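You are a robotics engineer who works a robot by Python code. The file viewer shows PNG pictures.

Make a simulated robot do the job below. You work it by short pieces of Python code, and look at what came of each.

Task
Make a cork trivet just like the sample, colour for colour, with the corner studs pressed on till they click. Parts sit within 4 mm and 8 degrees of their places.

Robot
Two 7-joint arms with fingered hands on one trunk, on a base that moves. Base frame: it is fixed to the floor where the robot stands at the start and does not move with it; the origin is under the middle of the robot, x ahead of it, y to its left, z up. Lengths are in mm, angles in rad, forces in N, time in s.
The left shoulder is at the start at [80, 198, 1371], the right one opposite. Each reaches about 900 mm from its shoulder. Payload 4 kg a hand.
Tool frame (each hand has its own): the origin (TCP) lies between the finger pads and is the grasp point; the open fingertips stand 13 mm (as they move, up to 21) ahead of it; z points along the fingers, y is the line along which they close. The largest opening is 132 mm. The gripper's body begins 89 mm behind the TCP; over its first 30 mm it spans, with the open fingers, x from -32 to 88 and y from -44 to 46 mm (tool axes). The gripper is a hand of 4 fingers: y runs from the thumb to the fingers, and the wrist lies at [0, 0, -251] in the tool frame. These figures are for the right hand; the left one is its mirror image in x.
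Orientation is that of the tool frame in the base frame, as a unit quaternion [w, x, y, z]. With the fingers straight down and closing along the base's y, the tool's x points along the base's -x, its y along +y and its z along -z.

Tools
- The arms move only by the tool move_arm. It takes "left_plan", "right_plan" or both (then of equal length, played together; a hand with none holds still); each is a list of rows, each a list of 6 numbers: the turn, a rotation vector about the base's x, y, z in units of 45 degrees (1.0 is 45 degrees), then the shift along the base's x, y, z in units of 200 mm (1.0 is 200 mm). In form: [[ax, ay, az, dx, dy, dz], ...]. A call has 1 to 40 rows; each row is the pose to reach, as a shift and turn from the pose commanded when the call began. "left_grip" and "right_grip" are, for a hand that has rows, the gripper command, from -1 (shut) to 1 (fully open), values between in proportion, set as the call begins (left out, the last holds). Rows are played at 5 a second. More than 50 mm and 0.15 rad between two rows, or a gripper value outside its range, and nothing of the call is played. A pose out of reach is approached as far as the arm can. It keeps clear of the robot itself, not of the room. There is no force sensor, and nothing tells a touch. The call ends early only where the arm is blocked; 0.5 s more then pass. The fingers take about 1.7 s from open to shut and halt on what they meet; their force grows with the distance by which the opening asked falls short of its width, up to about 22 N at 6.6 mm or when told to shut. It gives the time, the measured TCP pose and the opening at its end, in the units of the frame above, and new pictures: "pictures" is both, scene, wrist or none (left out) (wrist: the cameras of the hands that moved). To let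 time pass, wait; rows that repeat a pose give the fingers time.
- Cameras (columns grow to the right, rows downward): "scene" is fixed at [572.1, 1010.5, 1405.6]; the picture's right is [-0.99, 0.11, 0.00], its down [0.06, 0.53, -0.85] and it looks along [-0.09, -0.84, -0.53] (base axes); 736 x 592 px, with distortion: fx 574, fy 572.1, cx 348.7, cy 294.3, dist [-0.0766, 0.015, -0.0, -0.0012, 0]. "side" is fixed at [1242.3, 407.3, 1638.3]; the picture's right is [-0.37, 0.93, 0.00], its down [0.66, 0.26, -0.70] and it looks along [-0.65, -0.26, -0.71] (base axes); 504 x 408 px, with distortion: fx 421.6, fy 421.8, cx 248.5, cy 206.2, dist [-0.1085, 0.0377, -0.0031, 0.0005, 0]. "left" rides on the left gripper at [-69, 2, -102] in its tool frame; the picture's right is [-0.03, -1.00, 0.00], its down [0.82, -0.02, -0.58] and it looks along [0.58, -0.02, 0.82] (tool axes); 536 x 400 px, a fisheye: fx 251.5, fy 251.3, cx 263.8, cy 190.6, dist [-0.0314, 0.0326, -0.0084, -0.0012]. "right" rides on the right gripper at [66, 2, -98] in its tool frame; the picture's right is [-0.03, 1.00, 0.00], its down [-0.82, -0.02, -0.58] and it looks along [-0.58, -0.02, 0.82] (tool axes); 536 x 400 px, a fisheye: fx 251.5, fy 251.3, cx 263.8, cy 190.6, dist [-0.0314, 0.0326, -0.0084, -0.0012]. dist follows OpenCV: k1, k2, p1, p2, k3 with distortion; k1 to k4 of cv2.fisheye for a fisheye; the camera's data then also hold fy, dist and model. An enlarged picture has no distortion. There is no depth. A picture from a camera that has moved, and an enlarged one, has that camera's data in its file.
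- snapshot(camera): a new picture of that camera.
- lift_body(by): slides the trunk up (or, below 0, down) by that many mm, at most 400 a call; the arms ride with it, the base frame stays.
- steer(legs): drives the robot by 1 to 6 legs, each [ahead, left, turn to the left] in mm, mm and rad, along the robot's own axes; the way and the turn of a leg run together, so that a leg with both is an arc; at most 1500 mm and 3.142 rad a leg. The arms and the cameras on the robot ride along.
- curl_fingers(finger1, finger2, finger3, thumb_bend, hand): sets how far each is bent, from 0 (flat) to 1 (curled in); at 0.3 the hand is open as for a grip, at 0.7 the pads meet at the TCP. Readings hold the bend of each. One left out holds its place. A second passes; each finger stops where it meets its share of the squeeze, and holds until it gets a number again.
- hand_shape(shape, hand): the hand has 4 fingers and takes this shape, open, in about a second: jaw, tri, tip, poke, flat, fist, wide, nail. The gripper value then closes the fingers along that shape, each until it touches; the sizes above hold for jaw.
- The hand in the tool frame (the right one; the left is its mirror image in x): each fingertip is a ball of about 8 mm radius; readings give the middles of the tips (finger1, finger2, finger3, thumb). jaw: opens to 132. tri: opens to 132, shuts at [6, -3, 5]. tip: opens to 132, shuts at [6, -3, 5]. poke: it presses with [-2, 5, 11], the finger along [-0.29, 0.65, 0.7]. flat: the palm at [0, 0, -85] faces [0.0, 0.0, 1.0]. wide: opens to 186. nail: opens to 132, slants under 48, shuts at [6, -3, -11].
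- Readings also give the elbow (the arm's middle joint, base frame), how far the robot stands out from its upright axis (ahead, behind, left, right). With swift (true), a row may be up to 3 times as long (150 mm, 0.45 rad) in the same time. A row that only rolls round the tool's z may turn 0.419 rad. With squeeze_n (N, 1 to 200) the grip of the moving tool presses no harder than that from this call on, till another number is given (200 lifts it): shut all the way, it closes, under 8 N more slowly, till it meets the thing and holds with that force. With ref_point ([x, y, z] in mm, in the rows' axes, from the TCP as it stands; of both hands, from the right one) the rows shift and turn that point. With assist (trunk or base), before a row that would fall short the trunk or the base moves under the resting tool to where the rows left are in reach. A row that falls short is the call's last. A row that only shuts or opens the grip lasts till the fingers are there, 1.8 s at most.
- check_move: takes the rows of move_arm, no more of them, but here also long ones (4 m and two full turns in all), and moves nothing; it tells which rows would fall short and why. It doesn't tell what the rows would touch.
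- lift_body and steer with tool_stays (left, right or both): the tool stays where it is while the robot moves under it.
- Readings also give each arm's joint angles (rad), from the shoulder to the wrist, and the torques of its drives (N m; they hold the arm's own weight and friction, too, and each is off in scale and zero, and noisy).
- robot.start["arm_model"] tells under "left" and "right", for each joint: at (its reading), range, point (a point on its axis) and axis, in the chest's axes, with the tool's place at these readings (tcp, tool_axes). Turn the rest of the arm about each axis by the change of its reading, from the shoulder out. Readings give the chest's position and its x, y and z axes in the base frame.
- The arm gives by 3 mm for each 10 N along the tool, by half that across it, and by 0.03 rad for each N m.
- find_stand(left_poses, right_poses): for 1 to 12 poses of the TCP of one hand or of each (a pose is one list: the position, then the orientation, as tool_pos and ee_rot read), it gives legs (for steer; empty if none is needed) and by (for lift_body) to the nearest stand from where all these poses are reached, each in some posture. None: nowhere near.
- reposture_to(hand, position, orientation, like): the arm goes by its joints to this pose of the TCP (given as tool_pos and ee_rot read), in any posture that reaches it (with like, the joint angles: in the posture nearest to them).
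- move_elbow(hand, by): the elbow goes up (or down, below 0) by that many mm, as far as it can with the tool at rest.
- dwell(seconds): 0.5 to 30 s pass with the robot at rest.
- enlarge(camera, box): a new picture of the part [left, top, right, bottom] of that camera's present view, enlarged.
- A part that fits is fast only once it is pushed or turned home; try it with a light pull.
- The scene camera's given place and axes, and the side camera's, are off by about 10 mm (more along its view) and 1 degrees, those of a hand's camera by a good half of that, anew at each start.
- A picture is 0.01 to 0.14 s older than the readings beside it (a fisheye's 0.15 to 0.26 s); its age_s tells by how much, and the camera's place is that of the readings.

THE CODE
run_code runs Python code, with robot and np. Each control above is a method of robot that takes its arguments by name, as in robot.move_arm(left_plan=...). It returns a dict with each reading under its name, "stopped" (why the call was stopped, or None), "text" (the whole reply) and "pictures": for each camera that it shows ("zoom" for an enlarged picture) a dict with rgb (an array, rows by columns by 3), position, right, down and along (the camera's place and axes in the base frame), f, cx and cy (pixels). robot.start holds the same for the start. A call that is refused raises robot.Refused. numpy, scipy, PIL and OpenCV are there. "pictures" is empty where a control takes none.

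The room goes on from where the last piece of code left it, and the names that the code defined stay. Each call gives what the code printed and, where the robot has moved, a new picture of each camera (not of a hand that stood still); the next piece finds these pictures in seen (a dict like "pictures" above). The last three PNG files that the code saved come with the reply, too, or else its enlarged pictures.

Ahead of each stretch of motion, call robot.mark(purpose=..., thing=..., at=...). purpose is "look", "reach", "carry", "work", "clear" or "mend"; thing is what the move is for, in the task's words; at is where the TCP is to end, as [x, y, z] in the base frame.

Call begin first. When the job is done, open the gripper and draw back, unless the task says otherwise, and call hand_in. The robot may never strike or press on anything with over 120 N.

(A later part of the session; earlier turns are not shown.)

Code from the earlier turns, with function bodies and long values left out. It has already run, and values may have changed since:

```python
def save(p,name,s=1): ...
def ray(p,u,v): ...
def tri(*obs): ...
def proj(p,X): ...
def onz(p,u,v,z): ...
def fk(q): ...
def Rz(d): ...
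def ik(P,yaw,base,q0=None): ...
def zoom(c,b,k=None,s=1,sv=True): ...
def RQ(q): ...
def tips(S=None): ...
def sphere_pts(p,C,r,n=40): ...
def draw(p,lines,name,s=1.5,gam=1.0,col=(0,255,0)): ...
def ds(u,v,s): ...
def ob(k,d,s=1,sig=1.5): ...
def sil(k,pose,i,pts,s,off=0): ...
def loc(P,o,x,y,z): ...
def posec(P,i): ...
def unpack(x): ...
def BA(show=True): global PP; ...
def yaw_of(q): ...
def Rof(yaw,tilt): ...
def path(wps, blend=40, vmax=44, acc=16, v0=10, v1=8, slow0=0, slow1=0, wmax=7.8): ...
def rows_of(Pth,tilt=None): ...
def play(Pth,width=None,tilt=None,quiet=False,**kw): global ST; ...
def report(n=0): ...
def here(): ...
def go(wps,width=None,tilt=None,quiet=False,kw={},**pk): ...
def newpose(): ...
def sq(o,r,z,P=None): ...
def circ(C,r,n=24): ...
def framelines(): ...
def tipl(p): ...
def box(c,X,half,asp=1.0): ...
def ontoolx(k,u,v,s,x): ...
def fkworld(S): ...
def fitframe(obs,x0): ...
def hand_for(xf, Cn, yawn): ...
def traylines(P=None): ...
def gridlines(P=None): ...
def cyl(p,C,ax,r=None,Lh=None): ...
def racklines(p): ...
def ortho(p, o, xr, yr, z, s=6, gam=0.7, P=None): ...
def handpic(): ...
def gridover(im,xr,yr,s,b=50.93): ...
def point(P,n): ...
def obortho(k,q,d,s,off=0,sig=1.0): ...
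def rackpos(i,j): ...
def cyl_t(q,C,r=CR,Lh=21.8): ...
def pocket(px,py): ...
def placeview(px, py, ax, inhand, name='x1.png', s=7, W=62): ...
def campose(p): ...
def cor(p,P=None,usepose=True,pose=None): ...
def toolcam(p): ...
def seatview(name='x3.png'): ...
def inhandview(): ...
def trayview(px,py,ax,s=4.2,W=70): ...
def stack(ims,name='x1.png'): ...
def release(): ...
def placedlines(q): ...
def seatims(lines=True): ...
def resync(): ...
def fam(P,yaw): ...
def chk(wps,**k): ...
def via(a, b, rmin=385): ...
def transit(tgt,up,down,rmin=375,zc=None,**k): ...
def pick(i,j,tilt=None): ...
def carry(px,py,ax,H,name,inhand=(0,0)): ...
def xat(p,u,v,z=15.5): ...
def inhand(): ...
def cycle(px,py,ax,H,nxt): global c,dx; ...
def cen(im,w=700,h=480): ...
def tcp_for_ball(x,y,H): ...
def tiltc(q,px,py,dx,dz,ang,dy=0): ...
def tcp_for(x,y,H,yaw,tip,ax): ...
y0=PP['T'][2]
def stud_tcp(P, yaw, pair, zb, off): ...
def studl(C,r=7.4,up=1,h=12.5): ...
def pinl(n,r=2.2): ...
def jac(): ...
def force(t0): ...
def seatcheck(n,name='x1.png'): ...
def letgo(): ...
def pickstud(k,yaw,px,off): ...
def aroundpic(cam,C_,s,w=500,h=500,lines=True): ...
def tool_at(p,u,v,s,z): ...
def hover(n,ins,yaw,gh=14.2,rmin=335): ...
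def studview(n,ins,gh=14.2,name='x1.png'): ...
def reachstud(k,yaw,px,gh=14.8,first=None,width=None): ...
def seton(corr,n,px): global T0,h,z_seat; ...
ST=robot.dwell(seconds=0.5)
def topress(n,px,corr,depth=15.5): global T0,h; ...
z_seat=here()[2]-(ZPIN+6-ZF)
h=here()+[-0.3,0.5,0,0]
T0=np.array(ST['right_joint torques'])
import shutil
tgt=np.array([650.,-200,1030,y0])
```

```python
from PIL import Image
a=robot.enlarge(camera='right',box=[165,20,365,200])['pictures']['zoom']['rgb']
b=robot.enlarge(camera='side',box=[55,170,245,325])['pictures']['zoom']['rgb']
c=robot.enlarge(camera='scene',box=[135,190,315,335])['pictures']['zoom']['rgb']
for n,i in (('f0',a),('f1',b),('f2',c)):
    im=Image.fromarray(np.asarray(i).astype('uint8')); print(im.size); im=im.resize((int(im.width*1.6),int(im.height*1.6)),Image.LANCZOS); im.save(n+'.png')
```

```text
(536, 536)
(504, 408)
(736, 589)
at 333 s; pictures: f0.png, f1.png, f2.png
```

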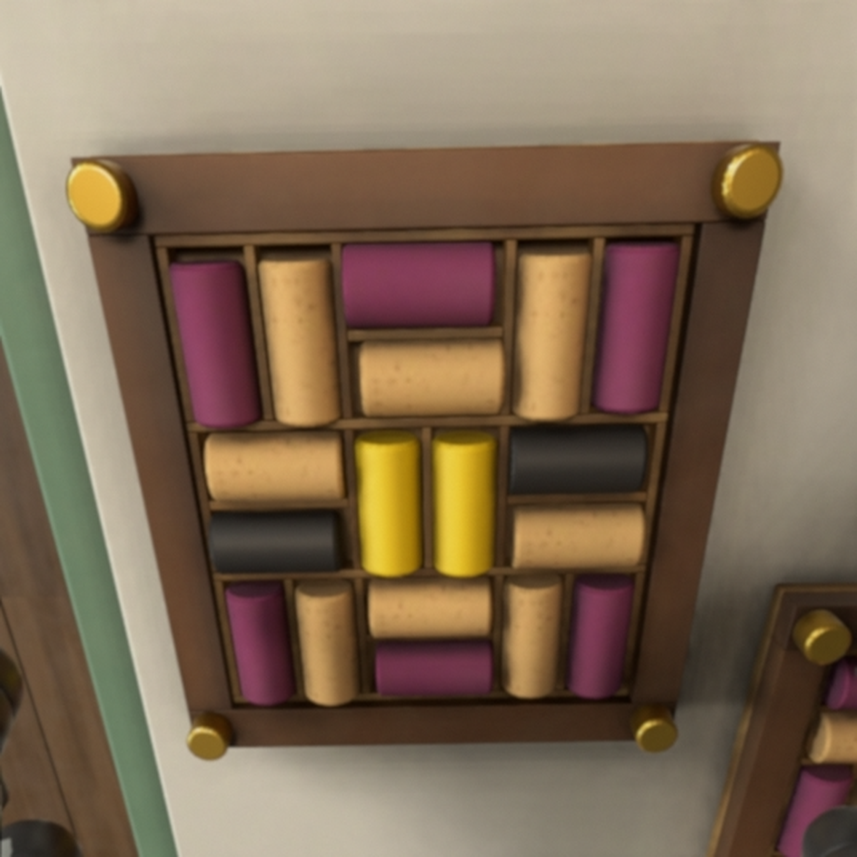

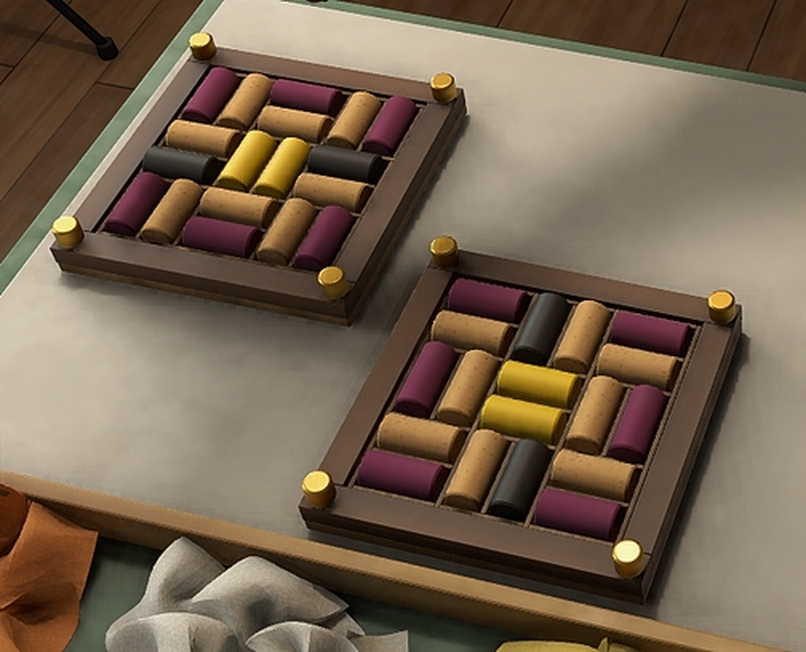

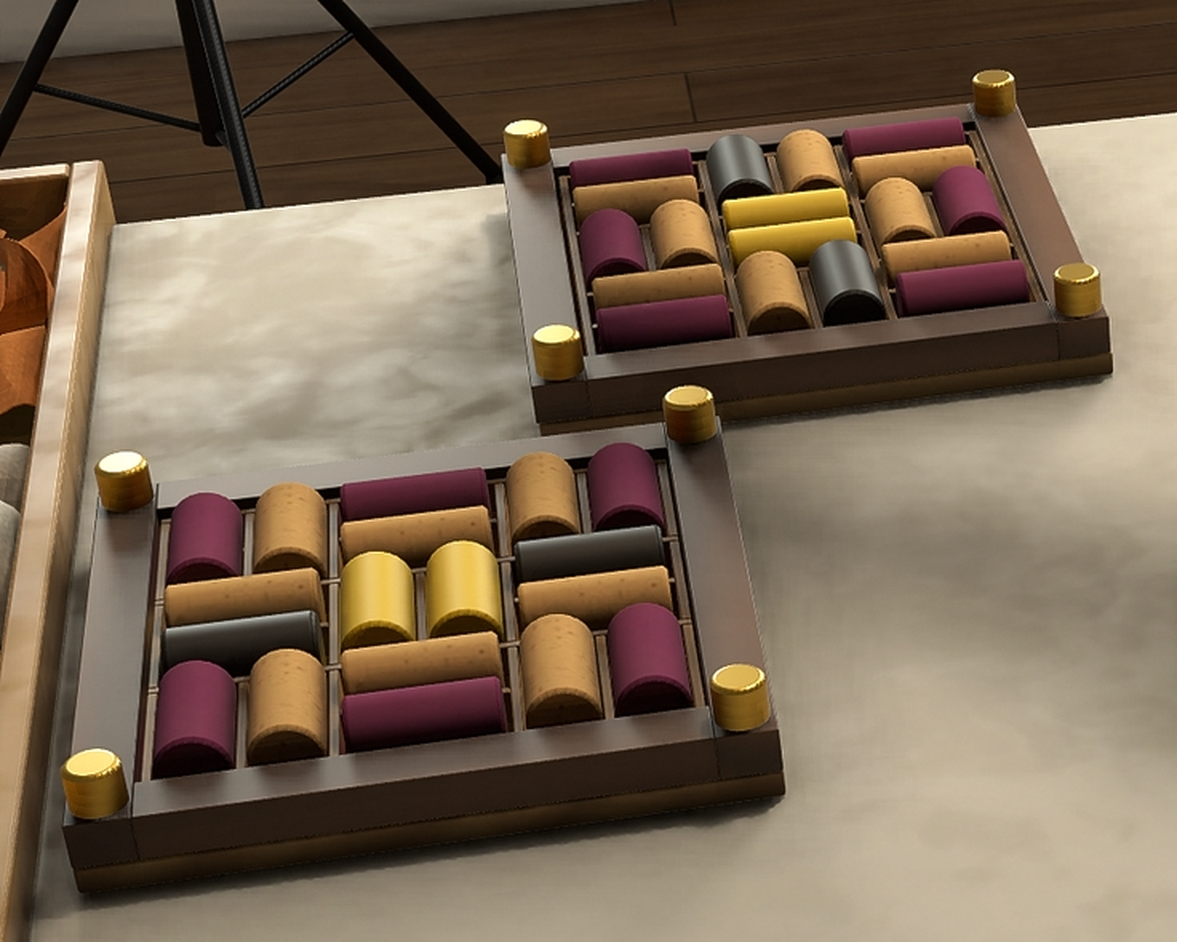

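```python
ims=[]
def enl(cam,cx,cy,r):
    i=robot.enlarge(camera=cam,box=[int(cx-r),int(cy-r),int(cx+r),int(cy+r)])['pictures']['zoom']['rgb']
    return Image.fromarray(np.asarray(i).astype('uint8')).resize((390,390),Image.LANCZOS)
s=180/1177
pts=[(527,150),(993,98),(1077,295),(556,358),(688,418)]
row=[enl('scene',135+x*s,190+y*s,9) for x,y in pts]
s2=190/806
pts2=[(202,48),(443,90),(332,284),(67,234),(443,254)]
row2=[enl('side',55+x*s2,170+y*s2,8) for x,y in pts2]
W=Image.new('RGB',(1950,780))
for k,i in enumerate(row): W.paste(i,(390*k,0))
for k,i in enumerate(row2): W.paste(i,(390*k,390))
W.save('g0.png')
c=robot.enlarge(camera='scene',box=[205,195,315,262])['pictures']['zoom']['rgb']
im=Image.fromarray(np.asarray(c).astype('uint8')); im.resize((im.width*2,im.height*2),Image.LANCZOS).save('g1.png')
```

```text
at 333 s; pictures: g0.png, g1.png
```

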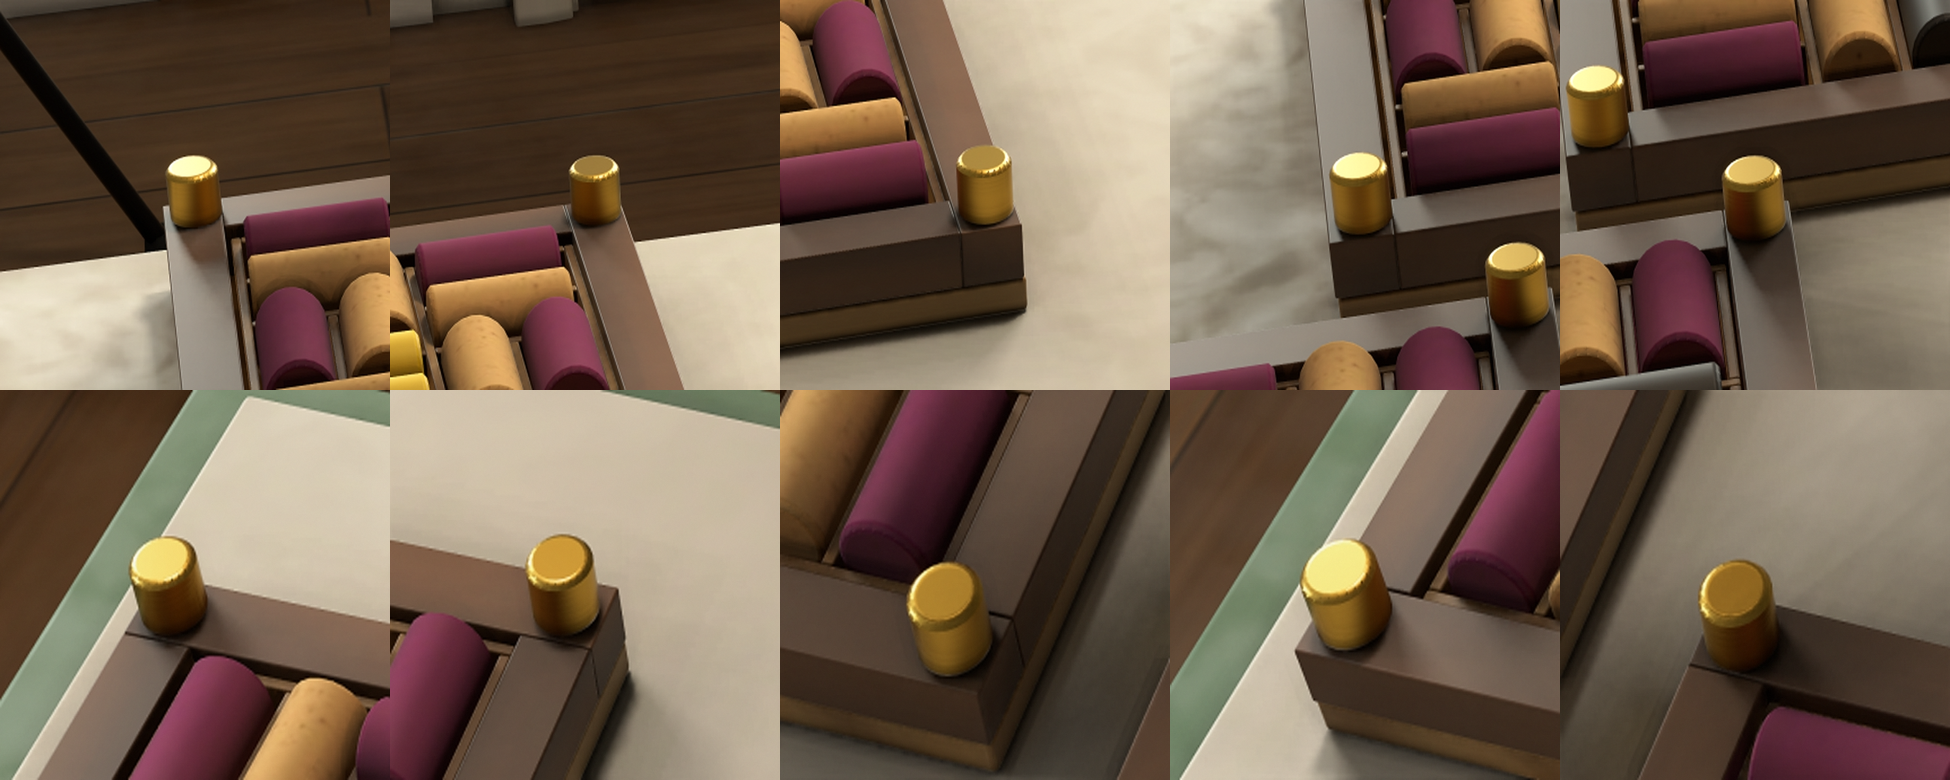

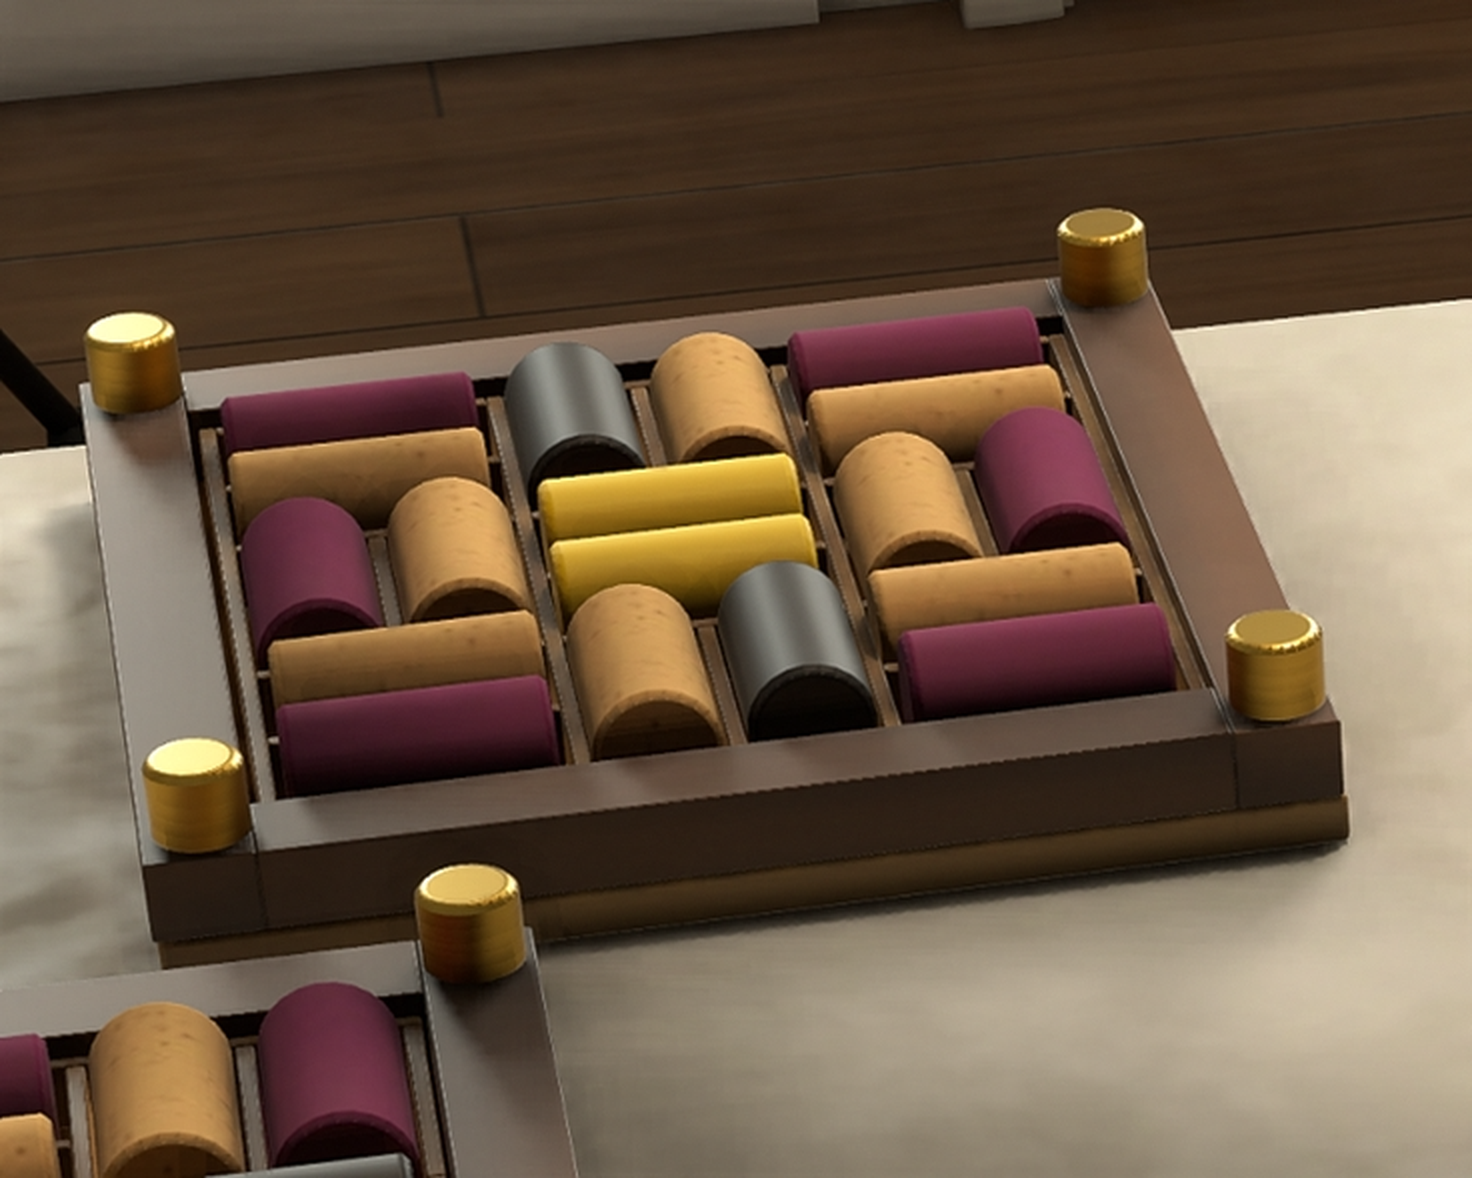

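Request:
hand_in()

```text
Handed in.
```

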